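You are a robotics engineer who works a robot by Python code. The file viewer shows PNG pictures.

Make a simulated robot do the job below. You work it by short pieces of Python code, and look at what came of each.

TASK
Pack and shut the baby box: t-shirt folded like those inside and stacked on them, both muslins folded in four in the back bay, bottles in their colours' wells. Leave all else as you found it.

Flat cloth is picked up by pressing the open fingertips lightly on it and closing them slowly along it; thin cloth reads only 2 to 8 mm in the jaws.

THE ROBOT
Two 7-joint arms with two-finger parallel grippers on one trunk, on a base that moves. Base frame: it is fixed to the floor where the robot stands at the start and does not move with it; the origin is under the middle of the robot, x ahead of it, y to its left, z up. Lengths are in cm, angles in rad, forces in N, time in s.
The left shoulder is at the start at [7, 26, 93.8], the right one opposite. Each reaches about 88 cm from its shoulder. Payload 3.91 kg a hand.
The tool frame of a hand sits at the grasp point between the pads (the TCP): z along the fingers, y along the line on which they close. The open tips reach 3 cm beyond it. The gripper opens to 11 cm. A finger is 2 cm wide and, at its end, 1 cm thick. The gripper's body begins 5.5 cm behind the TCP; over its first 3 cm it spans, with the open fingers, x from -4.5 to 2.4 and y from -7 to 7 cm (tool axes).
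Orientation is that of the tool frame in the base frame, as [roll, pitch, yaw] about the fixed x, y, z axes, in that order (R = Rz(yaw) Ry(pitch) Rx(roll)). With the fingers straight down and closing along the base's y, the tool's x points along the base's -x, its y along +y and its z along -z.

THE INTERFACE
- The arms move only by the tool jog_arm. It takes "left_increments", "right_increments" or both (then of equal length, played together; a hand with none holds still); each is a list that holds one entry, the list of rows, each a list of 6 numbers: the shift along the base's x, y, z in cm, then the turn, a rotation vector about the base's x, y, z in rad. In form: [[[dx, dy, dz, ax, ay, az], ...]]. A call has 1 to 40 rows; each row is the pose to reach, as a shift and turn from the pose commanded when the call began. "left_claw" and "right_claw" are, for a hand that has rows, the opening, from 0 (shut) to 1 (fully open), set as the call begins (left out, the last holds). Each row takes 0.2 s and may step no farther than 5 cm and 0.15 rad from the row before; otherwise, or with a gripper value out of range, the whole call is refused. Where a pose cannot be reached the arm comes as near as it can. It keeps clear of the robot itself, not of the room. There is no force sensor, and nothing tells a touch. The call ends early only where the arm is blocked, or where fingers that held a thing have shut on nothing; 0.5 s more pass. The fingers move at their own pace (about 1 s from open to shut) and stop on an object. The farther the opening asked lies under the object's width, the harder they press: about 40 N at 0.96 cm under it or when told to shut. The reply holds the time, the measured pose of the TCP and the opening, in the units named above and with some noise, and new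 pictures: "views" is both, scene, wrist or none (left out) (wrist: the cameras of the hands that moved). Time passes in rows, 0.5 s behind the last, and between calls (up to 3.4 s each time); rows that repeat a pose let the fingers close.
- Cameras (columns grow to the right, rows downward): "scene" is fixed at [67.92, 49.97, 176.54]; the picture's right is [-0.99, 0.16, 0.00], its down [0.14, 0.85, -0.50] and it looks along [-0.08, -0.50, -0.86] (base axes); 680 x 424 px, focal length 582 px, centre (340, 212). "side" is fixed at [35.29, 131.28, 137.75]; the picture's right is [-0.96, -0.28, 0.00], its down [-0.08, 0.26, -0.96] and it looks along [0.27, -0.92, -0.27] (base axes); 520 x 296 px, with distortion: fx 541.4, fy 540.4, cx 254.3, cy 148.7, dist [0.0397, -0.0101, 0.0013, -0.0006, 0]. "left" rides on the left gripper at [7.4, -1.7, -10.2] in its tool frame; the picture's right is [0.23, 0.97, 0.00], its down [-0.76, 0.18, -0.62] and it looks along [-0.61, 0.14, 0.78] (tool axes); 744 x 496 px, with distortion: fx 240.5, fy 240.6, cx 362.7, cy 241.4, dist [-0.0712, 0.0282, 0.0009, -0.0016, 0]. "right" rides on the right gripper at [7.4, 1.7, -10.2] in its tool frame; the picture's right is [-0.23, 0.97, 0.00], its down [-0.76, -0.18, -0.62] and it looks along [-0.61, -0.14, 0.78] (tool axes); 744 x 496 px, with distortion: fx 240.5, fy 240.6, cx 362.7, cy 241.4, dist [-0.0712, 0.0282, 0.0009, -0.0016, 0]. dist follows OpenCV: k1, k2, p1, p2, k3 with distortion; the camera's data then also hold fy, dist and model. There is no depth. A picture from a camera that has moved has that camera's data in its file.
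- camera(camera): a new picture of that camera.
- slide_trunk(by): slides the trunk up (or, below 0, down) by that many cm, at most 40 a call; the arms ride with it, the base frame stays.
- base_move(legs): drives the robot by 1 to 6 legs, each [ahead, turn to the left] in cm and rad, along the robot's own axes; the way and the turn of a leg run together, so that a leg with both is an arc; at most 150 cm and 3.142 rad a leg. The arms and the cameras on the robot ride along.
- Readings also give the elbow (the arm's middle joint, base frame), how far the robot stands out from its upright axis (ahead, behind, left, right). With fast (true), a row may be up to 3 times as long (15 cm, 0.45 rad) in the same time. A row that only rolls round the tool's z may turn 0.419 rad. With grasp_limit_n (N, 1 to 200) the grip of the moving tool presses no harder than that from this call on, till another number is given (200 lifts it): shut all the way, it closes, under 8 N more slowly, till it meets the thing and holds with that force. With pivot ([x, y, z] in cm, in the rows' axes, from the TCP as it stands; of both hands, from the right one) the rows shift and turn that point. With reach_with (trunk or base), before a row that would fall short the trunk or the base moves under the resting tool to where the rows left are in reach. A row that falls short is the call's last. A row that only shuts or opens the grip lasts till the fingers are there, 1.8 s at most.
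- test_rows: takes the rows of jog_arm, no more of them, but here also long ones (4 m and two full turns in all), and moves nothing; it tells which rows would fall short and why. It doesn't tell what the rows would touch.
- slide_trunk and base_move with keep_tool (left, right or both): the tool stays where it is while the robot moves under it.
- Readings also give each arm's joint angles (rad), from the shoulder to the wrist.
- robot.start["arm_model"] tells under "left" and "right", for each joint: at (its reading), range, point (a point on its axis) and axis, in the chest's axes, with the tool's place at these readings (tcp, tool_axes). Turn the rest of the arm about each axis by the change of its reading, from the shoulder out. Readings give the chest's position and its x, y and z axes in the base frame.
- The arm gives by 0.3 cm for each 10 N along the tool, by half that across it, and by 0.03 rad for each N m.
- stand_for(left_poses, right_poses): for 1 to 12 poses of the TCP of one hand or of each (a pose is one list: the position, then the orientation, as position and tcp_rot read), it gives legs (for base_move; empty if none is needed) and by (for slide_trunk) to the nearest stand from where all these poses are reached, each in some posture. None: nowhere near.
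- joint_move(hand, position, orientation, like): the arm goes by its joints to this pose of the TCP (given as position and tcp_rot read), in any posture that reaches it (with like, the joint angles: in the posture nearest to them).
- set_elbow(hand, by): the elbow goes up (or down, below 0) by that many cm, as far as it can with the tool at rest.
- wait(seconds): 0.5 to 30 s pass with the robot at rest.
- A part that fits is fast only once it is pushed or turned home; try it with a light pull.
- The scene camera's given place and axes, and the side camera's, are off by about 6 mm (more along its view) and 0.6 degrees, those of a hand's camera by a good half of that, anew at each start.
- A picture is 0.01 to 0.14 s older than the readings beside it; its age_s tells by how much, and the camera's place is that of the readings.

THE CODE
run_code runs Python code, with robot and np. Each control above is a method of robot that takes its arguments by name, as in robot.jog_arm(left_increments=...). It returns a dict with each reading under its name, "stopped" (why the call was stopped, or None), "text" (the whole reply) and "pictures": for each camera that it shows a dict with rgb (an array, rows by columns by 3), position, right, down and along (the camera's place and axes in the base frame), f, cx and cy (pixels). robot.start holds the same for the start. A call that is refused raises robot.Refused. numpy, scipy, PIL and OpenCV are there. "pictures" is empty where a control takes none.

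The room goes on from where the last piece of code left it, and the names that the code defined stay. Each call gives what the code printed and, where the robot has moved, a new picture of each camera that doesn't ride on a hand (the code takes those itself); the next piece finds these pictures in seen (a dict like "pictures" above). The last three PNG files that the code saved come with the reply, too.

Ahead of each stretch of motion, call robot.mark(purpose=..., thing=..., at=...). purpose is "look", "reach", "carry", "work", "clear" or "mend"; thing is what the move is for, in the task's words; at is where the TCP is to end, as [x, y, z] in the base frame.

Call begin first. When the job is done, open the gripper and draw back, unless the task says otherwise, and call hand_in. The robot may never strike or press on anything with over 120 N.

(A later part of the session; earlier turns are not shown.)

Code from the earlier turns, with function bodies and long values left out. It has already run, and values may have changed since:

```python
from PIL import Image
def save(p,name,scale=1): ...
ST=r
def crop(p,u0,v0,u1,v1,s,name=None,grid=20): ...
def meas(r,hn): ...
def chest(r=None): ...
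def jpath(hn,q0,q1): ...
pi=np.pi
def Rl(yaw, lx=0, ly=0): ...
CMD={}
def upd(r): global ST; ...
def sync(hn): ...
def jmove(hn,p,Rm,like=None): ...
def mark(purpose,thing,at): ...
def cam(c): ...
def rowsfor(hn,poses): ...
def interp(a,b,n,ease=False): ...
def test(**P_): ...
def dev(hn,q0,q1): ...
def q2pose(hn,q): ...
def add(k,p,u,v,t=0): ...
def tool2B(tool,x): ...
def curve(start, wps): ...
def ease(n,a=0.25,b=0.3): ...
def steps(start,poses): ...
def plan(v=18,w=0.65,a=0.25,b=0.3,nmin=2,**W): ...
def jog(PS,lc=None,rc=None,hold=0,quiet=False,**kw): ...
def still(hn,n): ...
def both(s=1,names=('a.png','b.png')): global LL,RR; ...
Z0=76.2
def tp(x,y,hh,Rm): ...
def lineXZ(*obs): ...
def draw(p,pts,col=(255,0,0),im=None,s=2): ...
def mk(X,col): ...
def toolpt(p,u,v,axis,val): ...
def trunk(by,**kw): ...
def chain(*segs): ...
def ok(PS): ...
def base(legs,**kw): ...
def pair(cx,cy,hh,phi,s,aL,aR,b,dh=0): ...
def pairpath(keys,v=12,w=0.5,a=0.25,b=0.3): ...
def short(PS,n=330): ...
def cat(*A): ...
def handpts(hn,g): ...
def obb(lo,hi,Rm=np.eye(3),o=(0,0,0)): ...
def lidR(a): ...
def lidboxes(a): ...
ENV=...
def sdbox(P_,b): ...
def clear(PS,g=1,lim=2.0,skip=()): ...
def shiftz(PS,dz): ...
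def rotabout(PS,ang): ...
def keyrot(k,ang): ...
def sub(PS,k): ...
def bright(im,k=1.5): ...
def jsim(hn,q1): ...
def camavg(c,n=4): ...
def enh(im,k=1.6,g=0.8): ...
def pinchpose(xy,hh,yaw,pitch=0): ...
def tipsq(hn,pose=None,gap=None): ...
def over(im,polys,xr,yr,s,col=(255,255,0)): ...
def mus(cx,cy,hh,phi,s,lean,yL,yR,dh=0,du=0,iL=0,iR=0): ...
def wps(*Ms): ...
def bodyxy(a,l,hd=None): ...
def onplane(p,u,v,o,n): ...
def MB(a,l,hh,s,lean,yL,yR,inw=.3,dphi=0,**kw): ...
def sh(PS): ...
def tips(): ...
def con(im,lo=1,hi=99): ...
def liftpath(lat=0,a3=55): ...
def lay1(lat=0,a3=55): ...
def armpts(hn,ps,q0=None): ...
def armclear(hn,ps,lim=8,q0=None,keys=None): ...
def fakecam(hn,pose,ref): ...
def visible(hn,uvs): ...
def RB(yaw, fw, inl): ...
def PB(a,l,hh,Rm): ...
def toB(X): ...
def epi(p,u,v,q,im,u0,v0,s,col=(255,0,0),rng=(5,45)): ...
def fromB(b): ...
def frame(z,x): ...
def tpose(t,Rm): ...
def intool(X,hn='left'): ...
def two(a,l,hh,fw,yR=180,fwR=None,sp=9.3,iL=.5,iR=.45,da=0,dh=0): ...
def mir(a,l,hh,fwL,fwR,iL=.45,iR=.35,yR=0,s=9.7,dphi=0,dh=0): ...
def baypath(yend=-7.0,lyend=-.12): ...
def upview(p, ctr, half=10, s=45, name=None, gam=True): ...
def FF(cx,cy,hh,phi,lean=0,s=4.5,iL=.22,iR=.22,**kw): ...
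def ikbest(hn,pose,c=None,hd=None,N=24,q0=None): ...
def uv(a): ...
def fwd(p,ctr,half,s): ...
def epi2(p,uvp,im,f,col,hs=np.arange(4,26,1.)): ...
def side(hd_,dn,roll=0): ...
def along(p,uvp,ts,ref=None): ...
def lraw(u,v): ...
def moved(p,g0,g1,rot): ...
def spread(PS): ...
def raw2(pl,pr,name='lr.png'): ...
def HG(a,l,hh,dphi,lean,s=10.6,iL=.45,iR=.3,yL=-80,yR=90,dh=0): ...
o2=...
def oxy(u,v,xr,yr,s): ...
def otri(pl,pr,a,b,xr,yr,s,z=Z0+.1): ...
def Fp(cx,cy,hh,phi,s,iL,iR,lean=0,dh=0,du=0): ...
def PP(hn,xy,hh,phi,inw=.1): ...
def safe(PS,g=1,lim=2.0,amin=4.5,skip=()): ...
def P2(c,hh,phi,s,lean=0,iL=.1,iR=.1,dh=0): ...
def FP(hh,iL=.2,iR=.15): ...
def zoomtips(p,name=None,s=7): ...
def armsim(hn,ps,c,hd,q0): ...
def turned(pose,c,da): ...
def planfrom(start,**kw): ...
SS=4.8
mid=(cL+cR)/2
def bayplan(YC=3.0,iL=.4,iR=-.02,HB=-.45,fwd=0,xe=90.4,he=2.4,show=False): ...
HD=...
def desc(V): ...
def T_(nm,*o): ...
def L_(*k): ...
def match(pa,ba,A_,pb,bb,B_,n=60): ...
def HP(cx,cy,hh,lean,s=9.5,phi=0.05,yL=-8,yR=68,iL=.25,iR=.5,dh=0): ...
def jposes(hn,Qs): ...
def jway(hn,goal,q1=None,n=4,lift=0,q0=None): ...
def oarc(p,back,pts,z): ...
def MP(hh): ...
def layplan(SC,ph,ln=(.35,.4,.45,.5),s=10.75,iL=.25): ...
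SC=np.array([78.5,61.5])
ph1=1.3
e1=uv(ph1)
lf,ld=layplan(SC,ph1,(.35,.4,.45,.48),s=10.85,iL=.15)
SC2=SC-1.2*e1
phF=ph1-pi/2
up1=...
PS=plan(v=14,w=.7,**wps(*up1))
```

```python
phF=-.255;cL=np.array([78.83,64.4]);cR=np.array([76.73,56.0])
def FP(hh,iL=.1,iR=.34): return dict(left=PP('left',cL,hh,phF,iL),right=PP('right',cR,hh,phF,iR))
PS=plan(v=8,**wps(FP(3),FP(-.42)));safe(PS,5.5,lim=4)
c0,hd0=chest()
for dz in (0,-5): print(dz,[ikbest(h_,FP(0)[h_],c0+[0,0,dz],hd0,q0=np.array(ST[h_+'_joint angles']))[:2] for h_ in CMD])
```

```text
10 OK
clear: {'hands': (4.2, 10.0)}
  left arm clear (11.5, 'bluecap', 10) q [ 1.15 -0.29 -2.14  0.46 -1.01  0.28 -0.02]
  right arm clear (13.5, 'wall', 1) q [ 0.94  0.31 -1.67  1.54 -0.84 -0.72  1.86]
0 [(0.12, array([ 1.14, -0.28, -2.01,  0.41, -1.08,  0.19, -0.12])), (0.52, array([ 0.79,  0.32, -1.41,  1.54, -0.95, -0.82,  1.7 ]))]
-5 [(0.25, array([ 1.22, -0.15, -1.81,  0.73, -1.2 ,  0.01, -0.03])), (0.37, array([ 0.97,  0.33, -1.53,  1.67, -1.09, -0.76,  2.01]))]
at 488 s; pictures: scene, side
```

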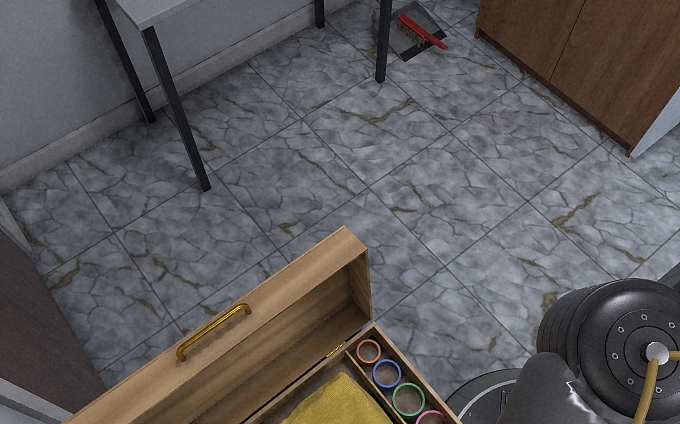

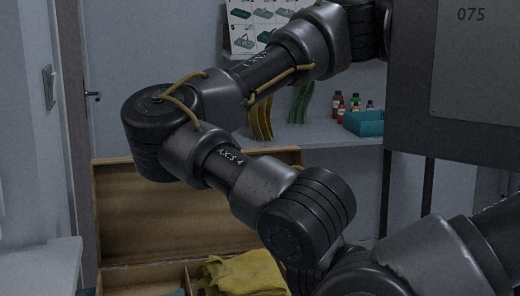

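```python
for iL_,iR_ in ((.2,.22),(.28,.14)):
    PS=plan(v=8,**wps(FP(3,iL_,iR_),FP(-.42,iL_,iR_)));safe(PS,5.5,lim=4)
    for dz in (0,-6): print(dz,[ikbest(h_,FP(0,iL_,iR_)[h_],c0+[0,0,dz],hd0,q0=np.array(ST[h_+'_joint angles']))[:2] for h_ in CMD])
```

```text
10 OK
clear: {'hands': (3.9, 10.0)}
  left arm clear (10.7, 'bluecap', 10) q [ 1.16 -0.31 -2.38  0.4  -0.88  0.6   0.1 ]
  right arm clear (13.5, 'wall', 1) q [ 1.01  0.23 -1.7   1.44 -0.99 -0.61  1.97]
0 [(0.1, array([ 1.18, -0.3 , -2.35,  0.44, -0.9 ,  0.57,  0.09])), (0.37, array([ 0.9 ,  0.24, -1.5 ,  1.43, -1.09, -0.7 ,  1.87]))]
-6 [(0.24, array([ 1.27, -0.16, -1.92,  0.68, -1.16,  0.23, -0.03])), (0.3, array([ 1.12,  0.24, -1.68,  1.61, -1.17, -0.58,  2.18]))]
10 OK
clear: {'hands': (3.9, 6.0)}
  left arm clear (10.1, 'bluecap', 10) q [ 1.17 -0.31 -2.56  0.39 -0.7   0.8   0.25]
  right arm clear (13.6, 'wall', 1) q [ 1.04  0.17 -1.73  1.36 -1.06 -0.52  2.01]
0 [(0.04, array([ 1.18, -0.3 , -2.53,  0.42, -0.72,  0.78,  0.23])), (0.32, array([ 0.97,  0.19, -1.58,  1.35, -1.15, -0.6 ,  1.95]))]
-6 [(0.21, array([ 1.28, -0.19, -2.04,  0.6 , -1.11,  0.45, -0.04])), (0.27, array([ 1.18,  0.19, -1.74,  1.54, -1.19, -0.47,  2.22]))]
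at 488 s; pictures: scene, side
```

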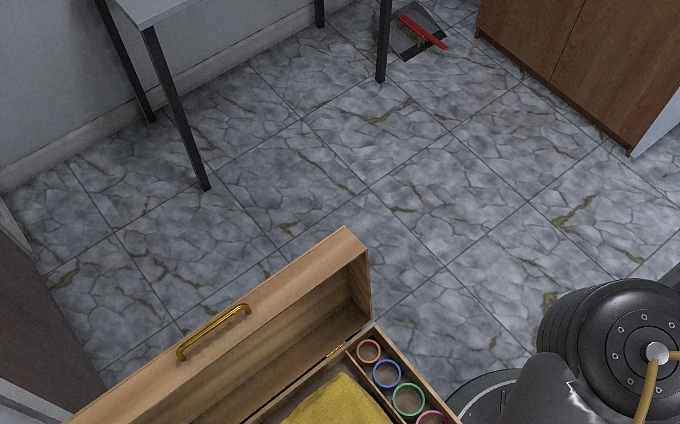

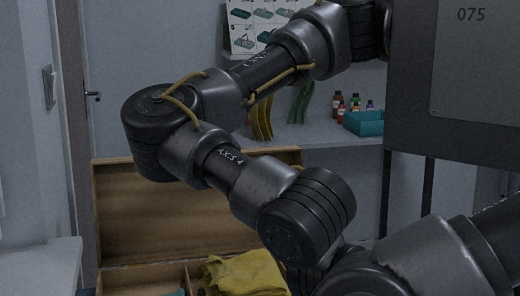

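```python
def FP(hh,iL=.28,iR=.14): return dict(left=PP('left',cL,hh,phF,iL),right=PP('right',cR,hh,phF,iR))
mark('reach','purple muslin',FP(0)['right'][0])
trunk(-6);print(tips())
PS=plan(v=7,**wps(FP(2.5),FP(-.15)))
if safe(PS,5.5,lim=4):
    jog(PS,lc=5.5,rc=5.5)
    pl=camavg('left',6);pr=camavg('right',6);raw2(pl,pr);o2(pl,pr,(62,95),(48,72),21,z=Z0+.15)
```

```text
[array([79.86815807, 66.69179718, 81.30279983]), array([76.38927097, 54.06622693, 81.28182961])]
7 OK
clear: {'hands': (3.9, 4.0)}
  left arm clear (10.2, 'bluecap', 7) q [ 1.31 -0.19 -2.13  0.65 -1.03  0.5   0.05]
  right arm clear (13.7, 'wall', 1) q [ 1.2   0.19 -1.78  1.54 -1.16 -0.45  2.23]
left at [79.02 65.19 79.36] err [-0.02 -0.01  0.17] [ 0.001 -0.002 -0.007] gap 5.5 q [ 1.35 -0.18 -2.26  0.75 -0.89  0.57  0.19]
right at [76.67 55.58 79.31] err [ 0.05 -0.02  0.16] [ 0.008  0.002 -0.006] gap 5.5 q [ 1.19  0.19 -1.77  1.55 -1.16 -0.45  2.23]
chest z 126.96 t 491.4
at 491 s; pictures: scene, side, lr.png, o.png
```

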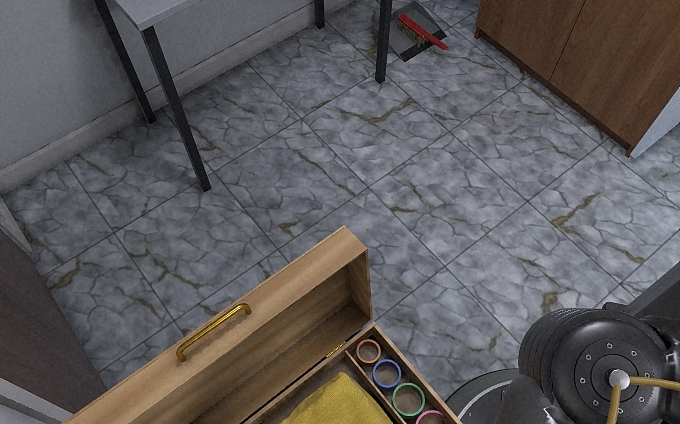

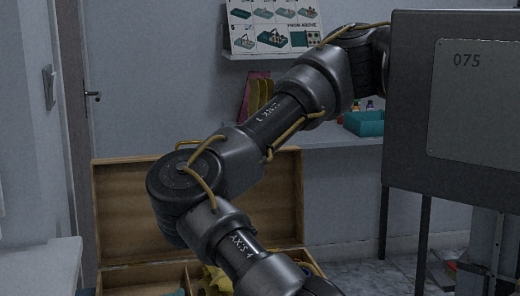

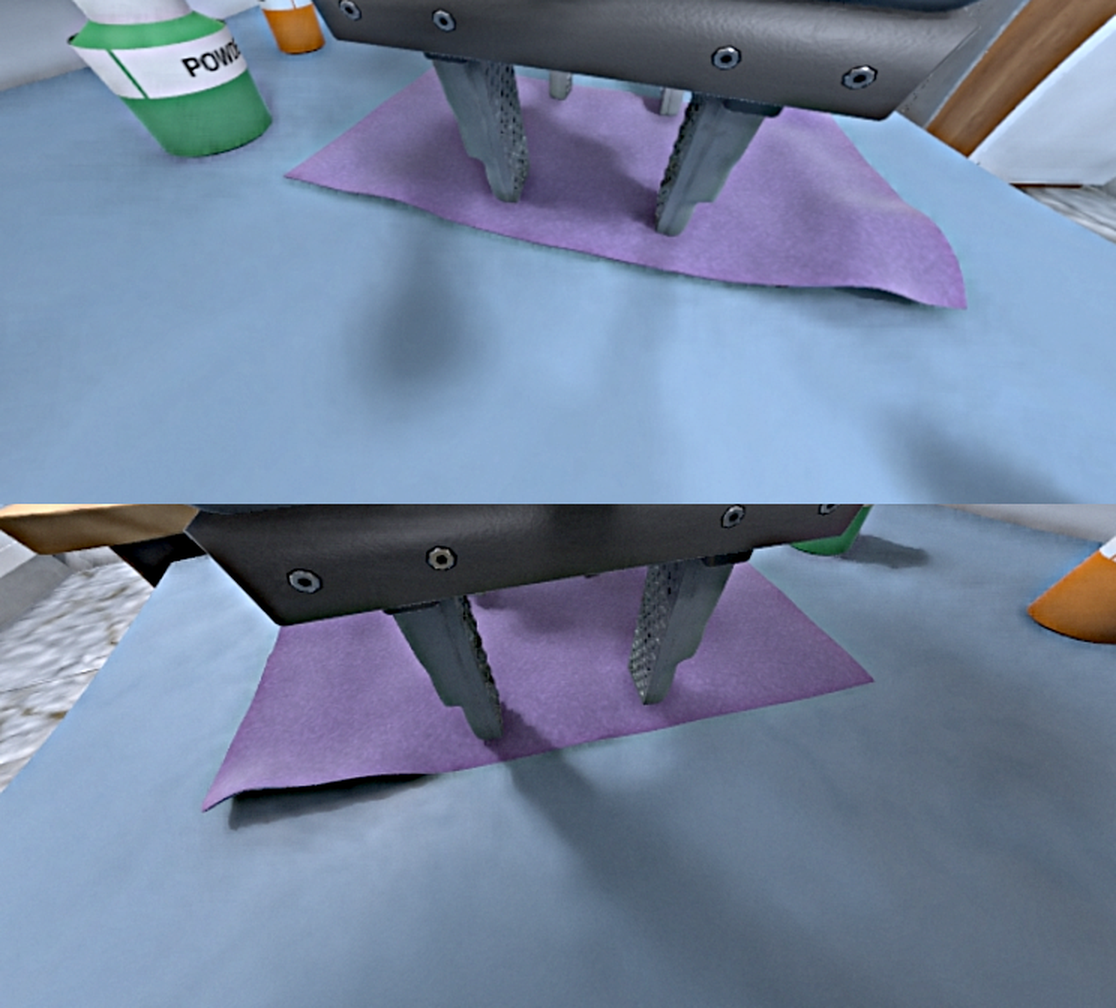

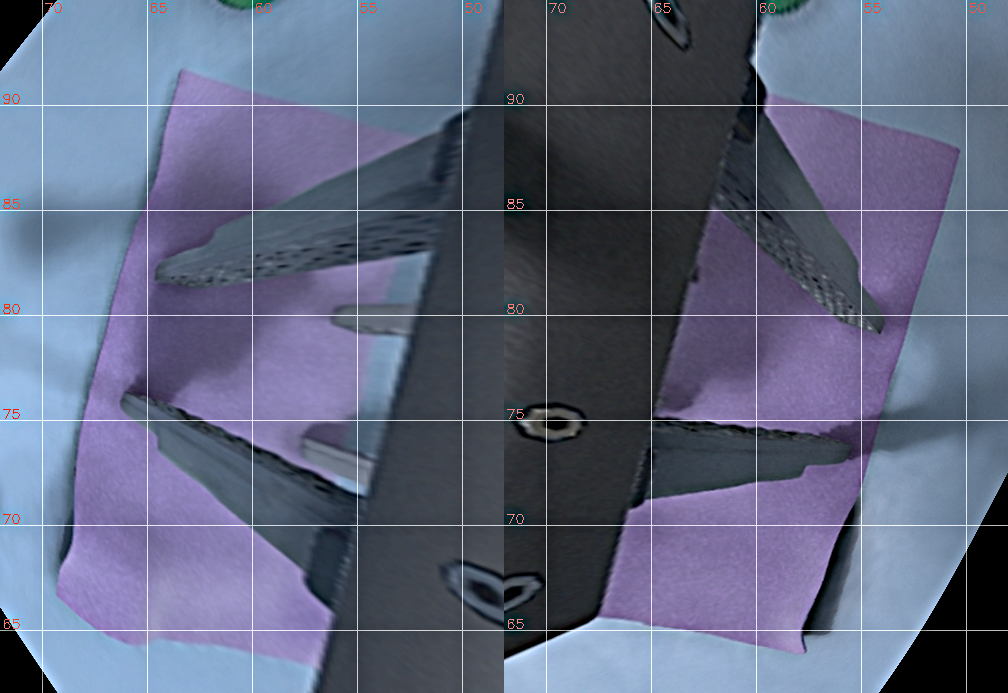

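```python
import inspect
print(cL,cR,mid,SS,phF,HD,chest())
```

```text
[78.83 64.4 ] [76.73 56.  ] [78.975 43.375] 4.8 -0.255 0.6819999999999999 (array([ 36.5193744 ,  30.09594813, 126.96      ]), 0.6799999999999999)
at 491 s; pictures: none, as the robot has not moved
```

```python
mid=(cL+cR)/2;SS=4.33
print(tips())
mark('work','purple muslin',[mid[0],mid[1],Z0+2.6])
m=FP(-.42)
jog({h:[m[h]] for h in m})
jog({h:[m[h]]*4 for h in m},lc=3,rc=3,grasp_limit_n=7.8)
pl=cam('left');pr=cam('right')
Image.fromarray(np.vstack([zoomtips(pl),zoomtips(pr)])).save('z.png')
```

```text
[array([78.83      , 64.4       , 76.30701075]), array([76.73     , 56.       , 76.1797751])]
left at [79.02 65.18 79.35] err [-0.01 -0.02  0.43] [ 0.003 -0.002 -0.007] gap 5.5 q [ 1.35 -0.19 -2.27  0.74 -0.89  0.58  0.18]
right at [76.65 55.6  79.29] err [0.02 0.   0.41] [ 0.002 -0.002 -0.006] gap 5.5 q [ 1.19  0.19 -1.77  1.54 -1.17 -0.45  2.23]
chest z 126.96 t 492.0
left at [79.03 65.16 79.35] err [-0.01 -0.05  0.43] [-0.003 -0.006 -0.004] gap 2.98 q [ 1.35 -0.18 -2.26  0.74 -0.89  0.57  0.19]
right at [76.56 55.64 79.3 ] err [-0.07  0.04  0.42] [ 0.008  0.002 -0.006] gap 2.94 q [ 1.19  0.19 -1.77  1.54 -1.16 -0.46  2.23]
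chest z 126.94 t 495.8
at 496 s; pictures: scene, side, z.png
```

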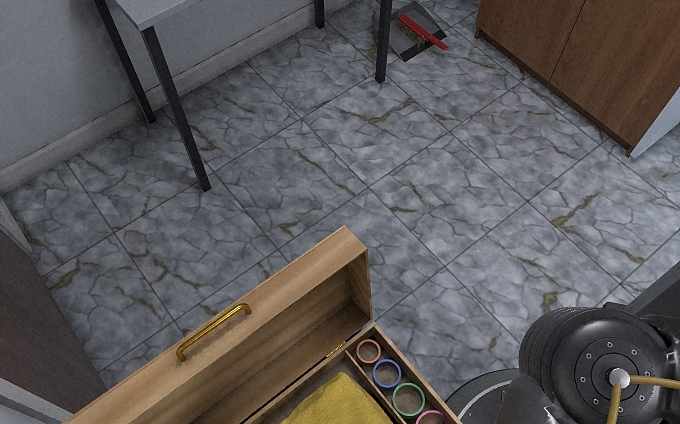

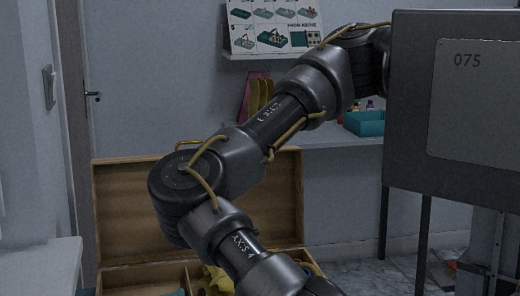

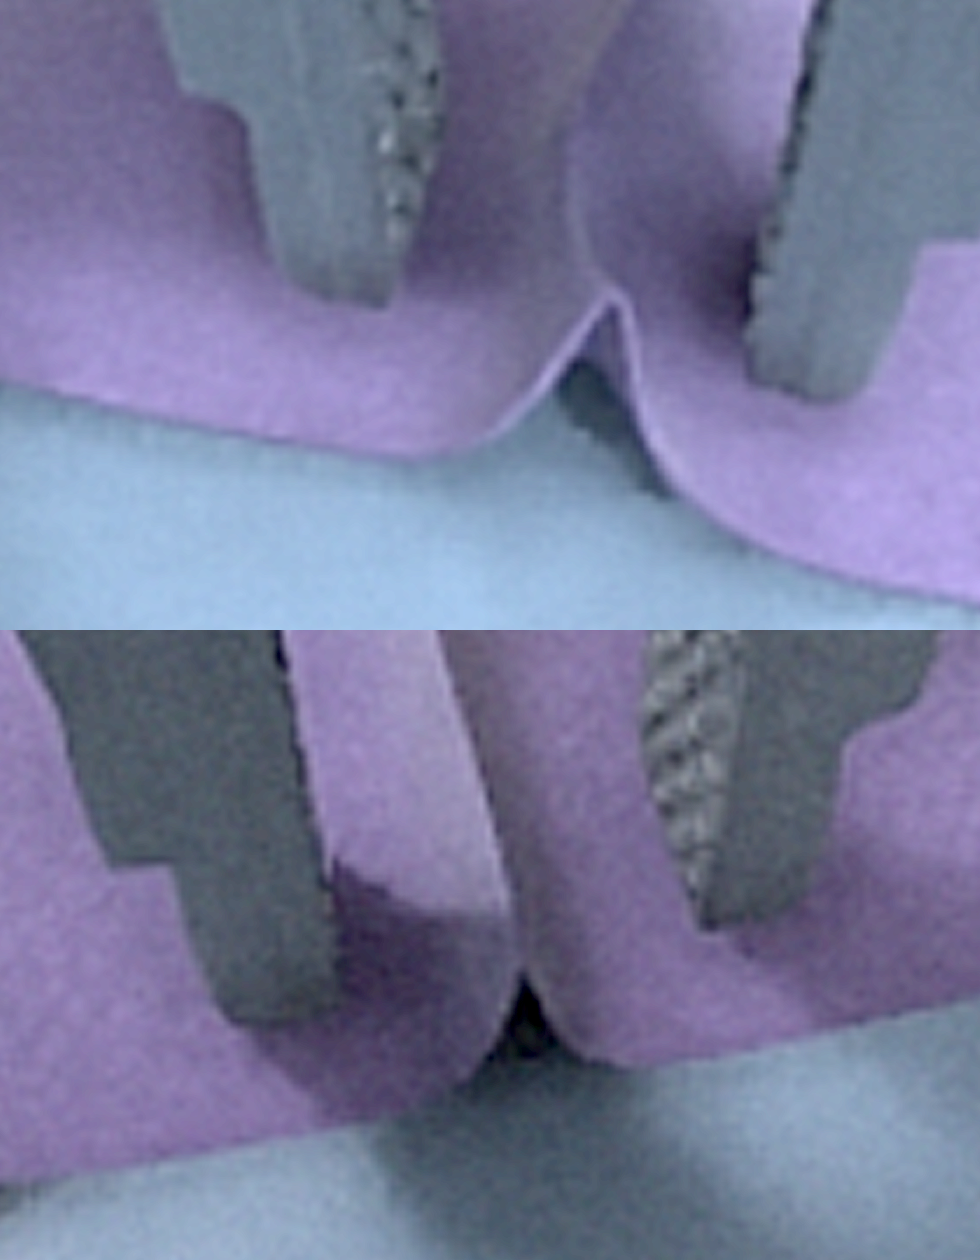

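```python
pl=camavg('left');pr=camavg('right')
a=enh(crop(pl,325,155,385,205,16,None,0)[::-1,::-1].copy(),1.8,.7)
Image.fromarray(a).save('z.png')
save(pl,'l.png',1.5);save(pr,'r.png',1.5)
```

```text
at 496 s; pictures: z.png, l.png, r.png
```

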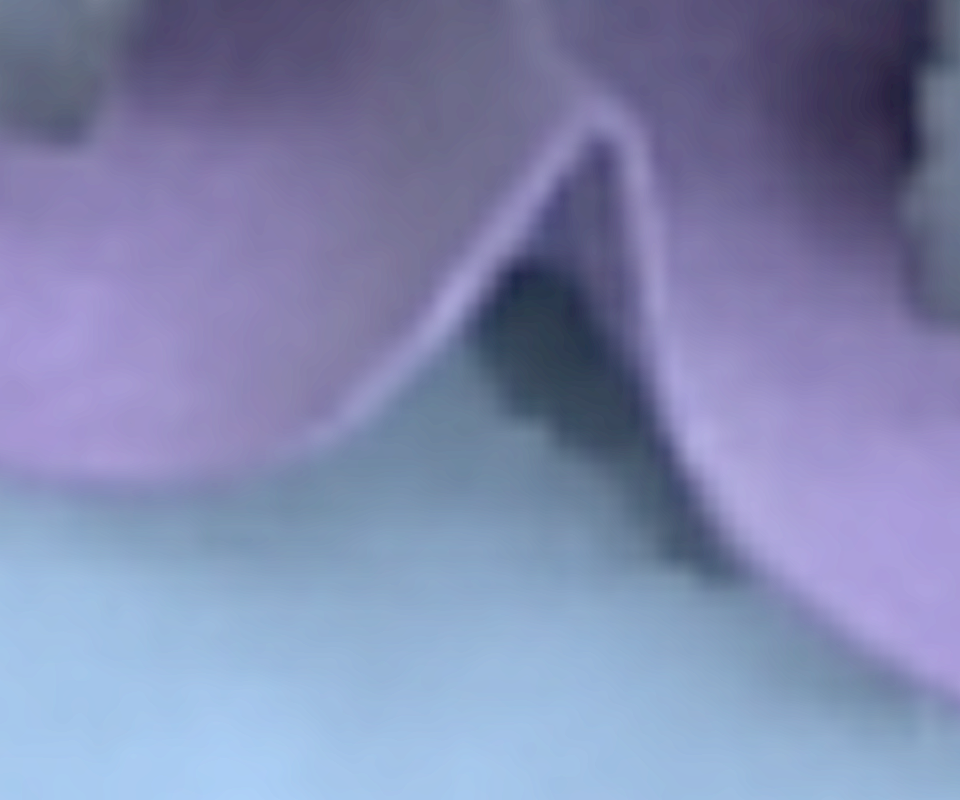

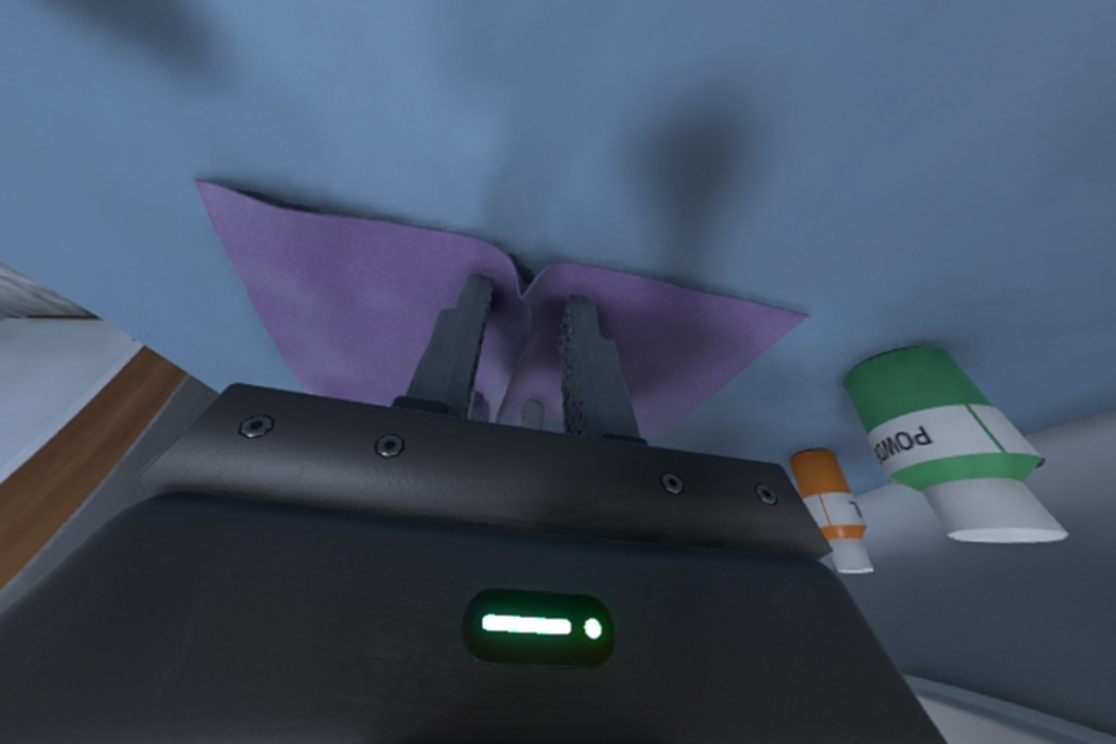

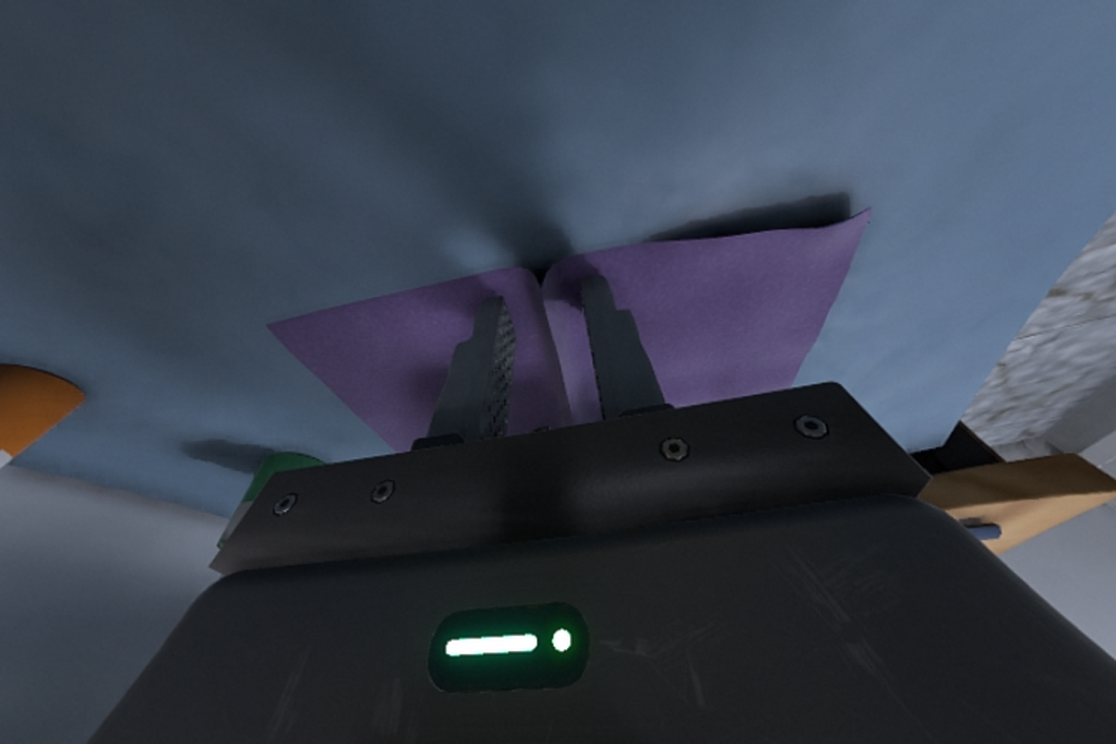

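```python
jog({h:[m[h]]*5 for h in m},lc=0,rc=0,grasp_limit_n=7.8)
pl=camavg('left');pr=camavg('right')
Image.fromarray(np.vstack([zoomtips(pl),zoomtips(pr)])).save('z.png')
```

```text
left at [79.05 65.12 79.35] err [ 0.01 -0.08  0.43] [-0.002 -0.01  -0.007] gap 0.54 q [ 1.35 -0.18 -2.26  0.75 -0.89  0.56  0.18]
right at [76.65 55.63 79.29] err [0.03 0.04 0.41] [ 0.     0.    -0.007] gap 0.96 q [ 1.19  0.18 -1.76  1.54 -1.17 -0.45  2.23]
chest z 126.94 t 498.5
at 499 s; pictures: scene, side, z.png
```

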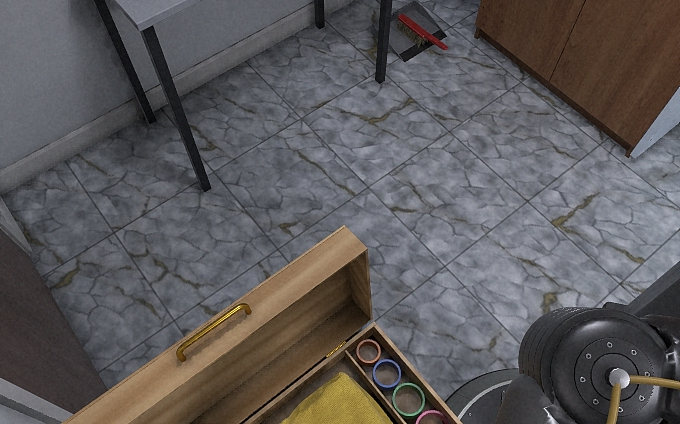

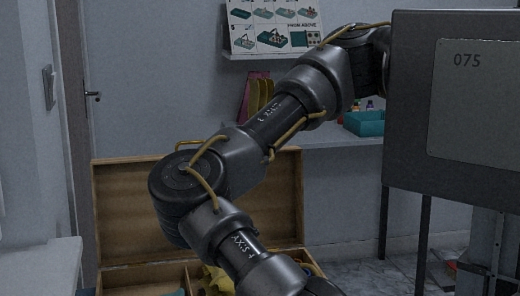

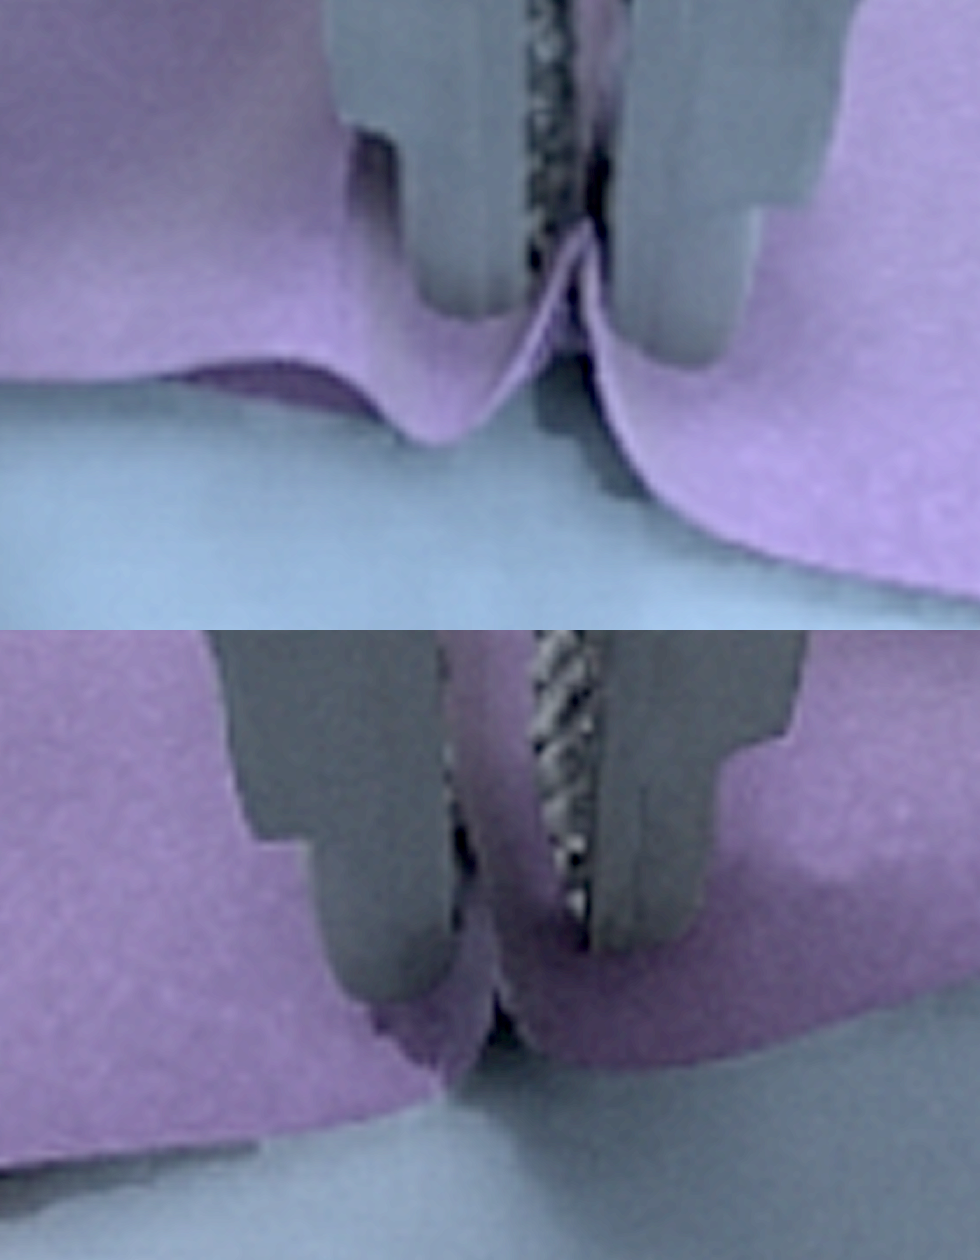

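```python
jog({h:[m[h]]*3 for h in m},lc=0,rc=0,grasp_limit_n=40)
pl=camavg('left');pr=camavg('right')
Image.fromarray(np.vstack([zoomtips(pl),zoomtips(pr)])).save('z.png')
a=enh(crop(pl,325,155,385,205,16,None,0)[::-1,::-1].copy(),1.8,.7)
Image.fromarray(a).save('z2.png')
```

```text
left at [79.05 65.14 79.35] err [ 0.01 -0.06  0.43] [-0.002 -0.01  -0.007] gap 0.54 q [ 1.35 -0.18 -2.26  0.75 -0.89  0.56  0.18]
right at [76.55 55.65 79.29] err [-0.07  0.06  0.41] [ 0.007 -0.001 -0.007] gap 0.32 q [ 1.19  0.19 -1.76  1.54 -1.17 -0.46  2.23]
chest z 126.94 t 499.2
at 499 s; pictures: scene, side, z.png, z2.png
```

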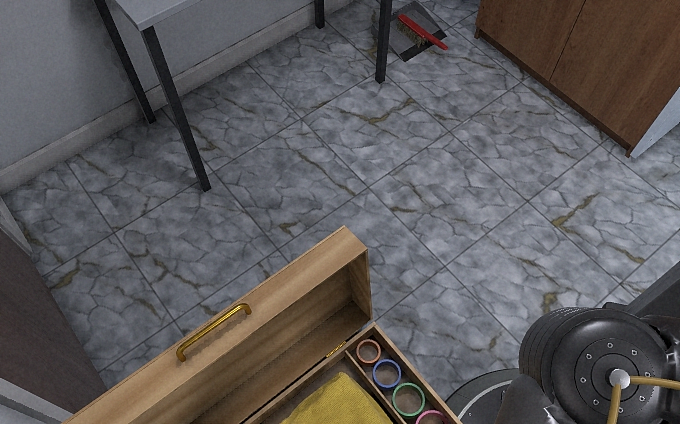

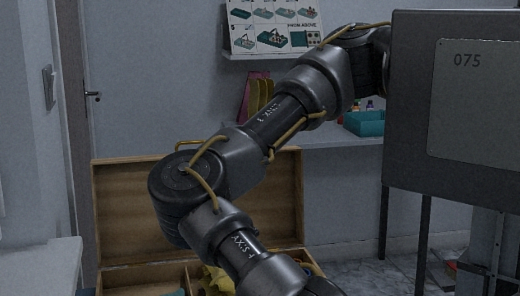

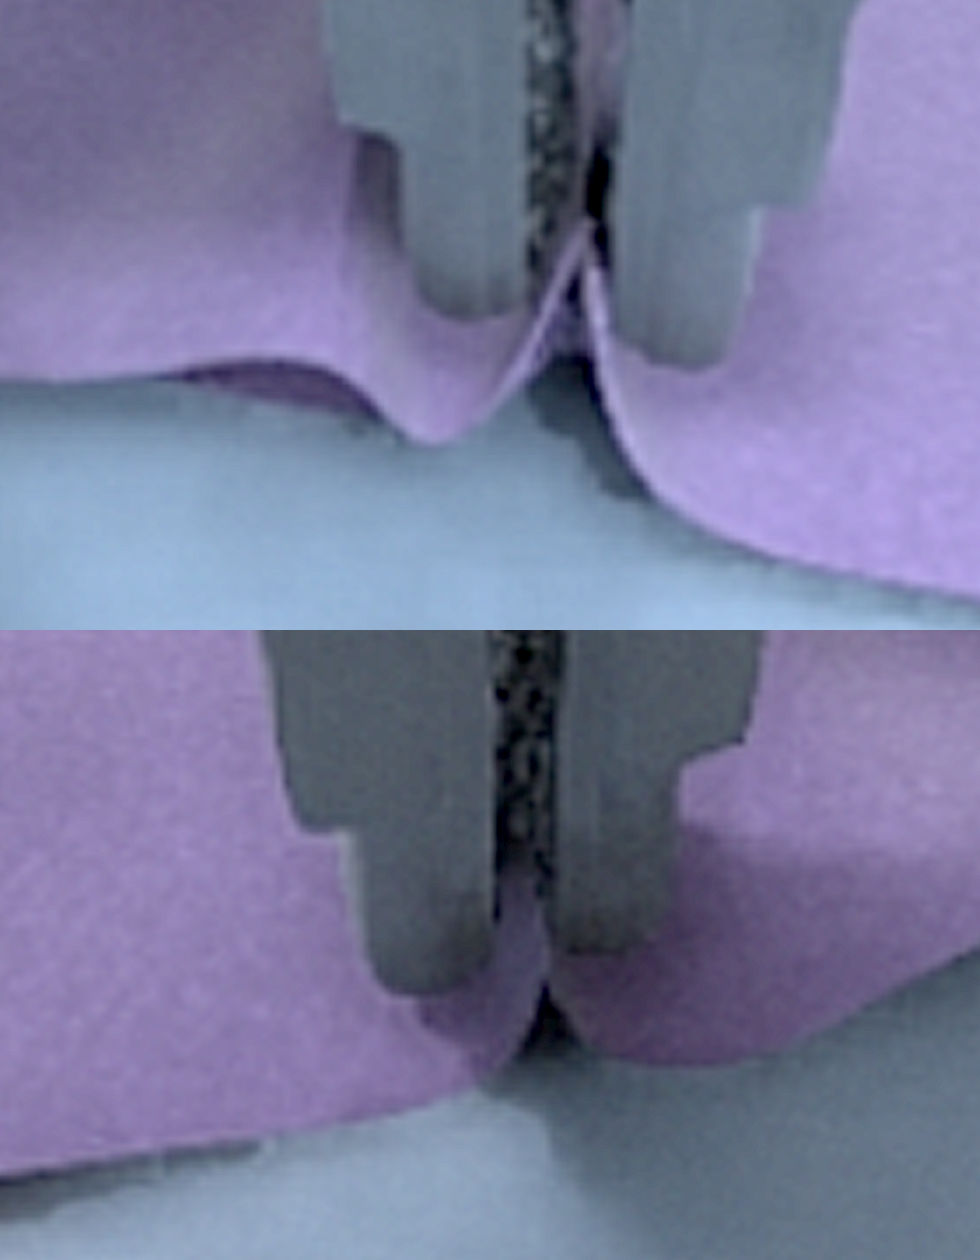

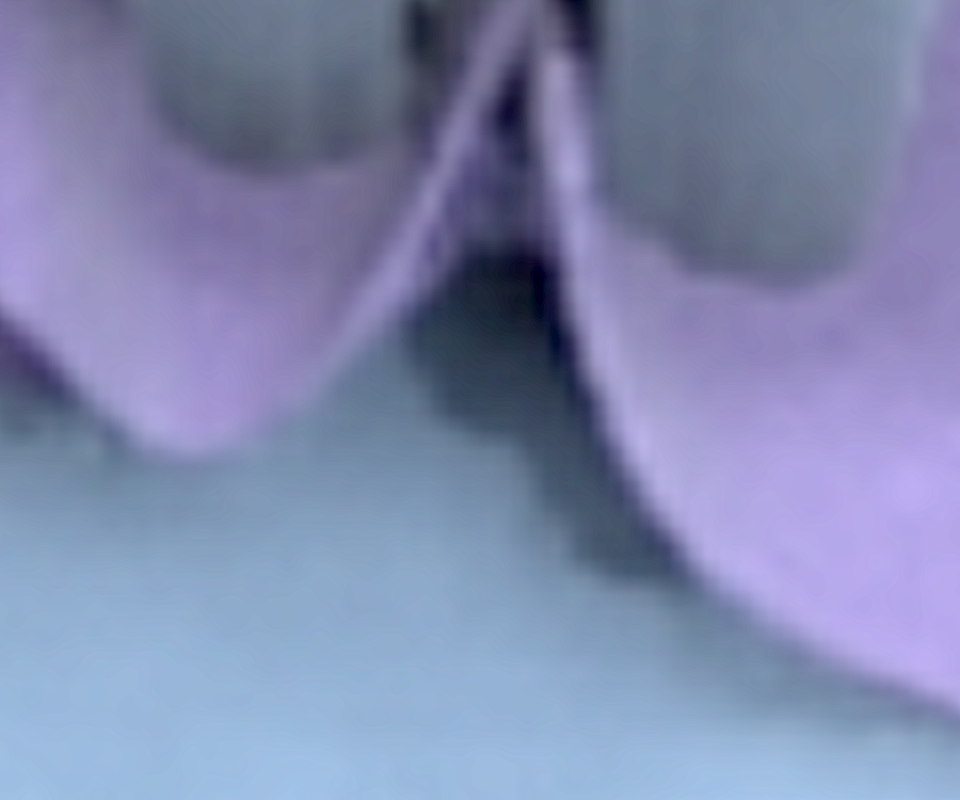

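```python
mark('carry','purple muslin',[89.5,2.6,Z0+6])
trunk(3)
print(ST['left_finger_gap'],ST['right_finger_gap'],tips(),chest())
pl=camavg('left');pr=camavg('right')
Image.fromarray(np.vstack([enh(crop(p,210,110,530,260,3.2,None,0)[::-1,::-1].copy(),1.7,.7) for p in (pl,pr)])).save('z.png')
```

```text
0.26 0.32 [array([78.83342003, 64.38946087, 78.86017666]), array([76.74856205, 55.99859334, 78.83977589])] (array([ 36.68546611,  30.2331106 , 129.79      ]), 0.6799999999999999)
at 500 s; pictures: scene, side, z.png
```

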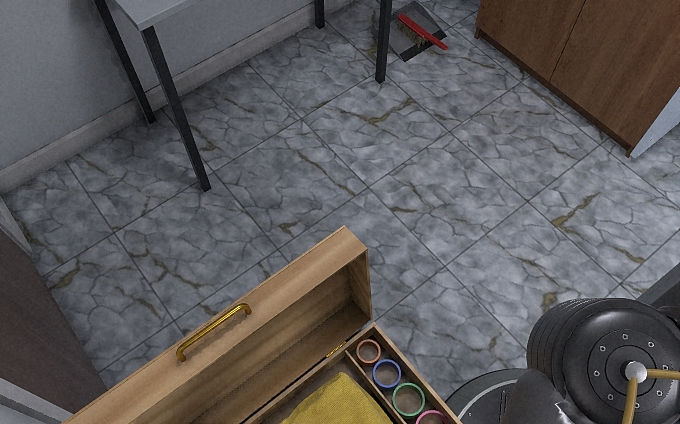

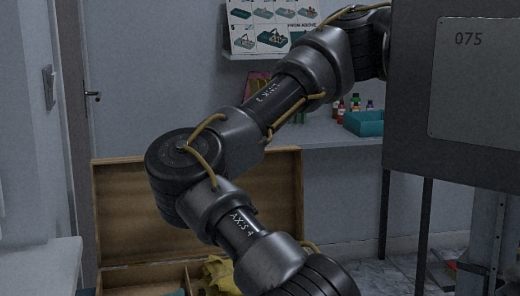

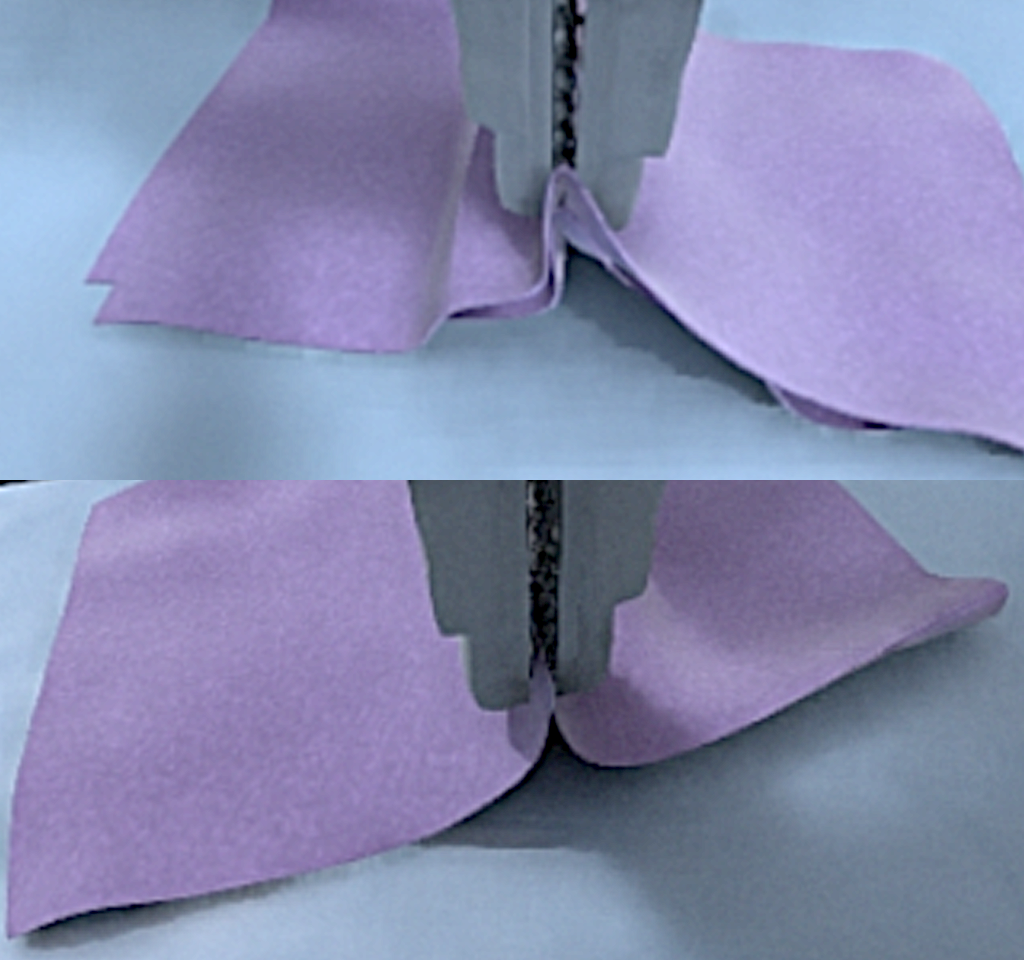

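```python
trunk(3.1)
print(ST['left_finger_gap'],ST['right_finger_gap'],tips(),chest())
pl=camavg('left');pr=camavg('right')
Image.fromarray(np.vstack([enh(crop(p,210,90,530,260,3.2,None,0)[::-1,::-1].copy(),1.7,.7) for p in (pl,pr)])).save('z.png')
print(ENV)
c0,hd0=chest();HB=-.454;da=HB-hd0
ob=P2((88,8),20.5,.05,SS,.2,.35,.03)
pre={h_:turned(ob[h_],c0,-da) for h_ in ob}
print(pre['left'][0],pre['right'][0])
```

```text
0.26 0.32 [array([78.83558326, 64.31873586, 81.97019159]), array([76.77887109, 55.97064049, 81.89977589])] (array([ 36.66628909,  30.19800729, 132.95      ]), 0.6799999999999999)
{'sill': (array([104.8,  -3. ,  90. ]), array([125., 118.,  93.]), array([[1., 0., 0.],
       [0., 1., 0.],
       [0., 0., 1.]]), array([0., 0., 0.])), 'wall': (array([ 110., -200.,    0.]), array([130., 200., 300.]), array([[1., 0., 0.],
       [0., 1., 0.],
       [0., 0., 1.]]), array([0., 0., 0.])), 'boxL': (array([57.8, 10.9, 76. ]), array([104.1,  11.9,  81. ]), array([[1., 0., 0.],
       [0., 1., 0.],
       [0., 0., 1.]]), array([0., 0., 0.])), 'boxR': (array([ 57.8, -11.7,  76. ]), array([104.1, -10.6,  81. ]), array([[1., 0., 0.],
       [0., 1., 0.],
       [0., 0., 1.]]), array([0., 0., 0.])), 'boxF': (array([ 57.8, -11.7,  76. ]), array([58.8, 11.9, 81. ]), array([[1., 0., 0.],
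       [0., 1., 0.],
       [0., 0., 1.]]), array([0., 0., 0.])), 'boxB': (array([103.1, -11.7,  76. ]), array([104.1,  11.9,  81. ]), array([[1., 0., 0.],
       [0., 1., 0.],
       [0., 0., 1.]]), array([0., 0., 0.])), 'div1': (array([ 64.7, -11. ,  76. ]), array([65.3, 11. , 79.9]), array([[1., 0., 0.],
       [0., 1., 0.],
       [0., 0., 1.]]), array([0., 0., 0.])), 'div2': (array([ 85.2, -11. ,  76. ]), array([85.8, 11. , 79.9]), array([[1., 0., 0.],
       [0., 1., 0.],
       [0., 0., 1.]]), array([0., 0., 0.])), 'table2': (array([51., 82., 60.]), array([110., 170.,  80.]), array([[1., 0., 0.],
       [0., 1., 0.],
       [0., 0., 1.]]), array([0., 0., 0.])), 'orange': (array([98.5, 46.2, 76. ]), array([101.8,  49.6,  83.6]), array([[1., 0., 0.],
       [0., 1., 0.],
       [0., 0., 1.]]), array([0., 0., 0.])), 'green': (array([95.2, 57.4, 76. ]), array([100. ,  62.3,  84. ]), array([[1., 0., 0.],
       [0., 1., 0.],
       [0., 0., 1.]]), array([0., 0., 0.])), 'pink': (array([94.7, 72. , 76. ]), array([100.2,  77.6,  84. ]), array([[1., 0., 0.],
       [0., 1., 0.],
       [0., 0., 1.]]), array([0., 0., 0.])), 'blue': (array([66.4, 75.6, 76. ]), array([70.3, 79.6, 82.6]), array([[1., 0., 0.],
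       [0., 1., 0.],
       [0., 0., 1.]]), array([0., 0., 0.])), 'lid panel': (array([57.8,  0. ,  5. ]), array([104.1,  23.4,   5.8]), array([[ 1.        ,  0.        ,  0.        ],
       [ 0.        , -0.12467473, -0.99219767],
       [ 0.        ,  0.99219767, -0.12467473]]), array([  0. , -11.7,  81.2])), 'lid top': (array([57.8, 22.5,  0. ]), array([104.1,  23.4,   5.8]), array([[ 1.        ,  0.        ,  0.        ],
       [ 0.        , -0.12467473, -0.99219767],
       [ 0.        ,  0.99219767, -0.12467473]]), array([  0. , -11.7,  81.2])), 'lid hingewall': (array([57.8,  0. ,  0. ]), array([104.1,   0.9,   5.8]), array([[ 1.        ,  0.        ,  0.        ],
       [ 0.        , -0.12467473, -0.99219767],
       [ 0.        ,  0.99219767, -0.12467473]]), array([  0. , -11.7,  81.2])), 'lid near': (array([57.8,  0. ,  0. ]), array([58.7, 23.4,  5.8]), array([[ 1.        ,  0.        ,  0.        ],
       [ 0.        , -0.12467473, -0.99219767],
       [ 0.        ,  0.99219767, -0.12467473]]), array([  0. , -11.7,  81.2])), 'lid far': (array([103.2,   0. ,   0. ]), array([104.1,  23.4,   5.8]), array([[ 1.        ,  0.        ,  0.        ],
       [ 0.        , -0.12467473, -0.99219767],
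       [ 0.        ,  0.99219767, -0.12467473]]), array([  0. , -11.7,  81.2])), 'handle': (array([75.8, 23.4,  2. ]), array([86.3, 26.7,  3. ]), array([[ 1.        ,  0.        ,  0.        ],
       [ 0.        , -0.12467473, -0.99219767],
       [ 0.        ,  0.99219767, -0.12467473]]), array([  0. , -11.7,  81.2])), 'shirt': (array([66. , -7.5, 76. ]), array([84. ,  7.8, 84. ]), array([[1., 0., 0.],
       [0., 1., 0.],
       [0., 0., 1.]]), array([0., 0., 0.])), 'bluecap': (array([67.1, 76.4, 82. ]), array([69.6, 78.9, 85. ]), array([[1., 0., 0.],
       [0., 1., 0.],
       [0., 0., 1.]]), array([0., 0., 0.])), 'teal': (array([87., -5., 76.]), array([100.3,   9. ,  78. ]), array([[1., 0., 0.],
       [0., 1., 0.],
       [0., 0., 1.]]), array([0., 0., 0.]))}
[73.32766674 68.78317321 99.4619434 ] [82.36326868 65.10283844 99.63887674]
at 502 s; pictures: scene, side, z.png
```

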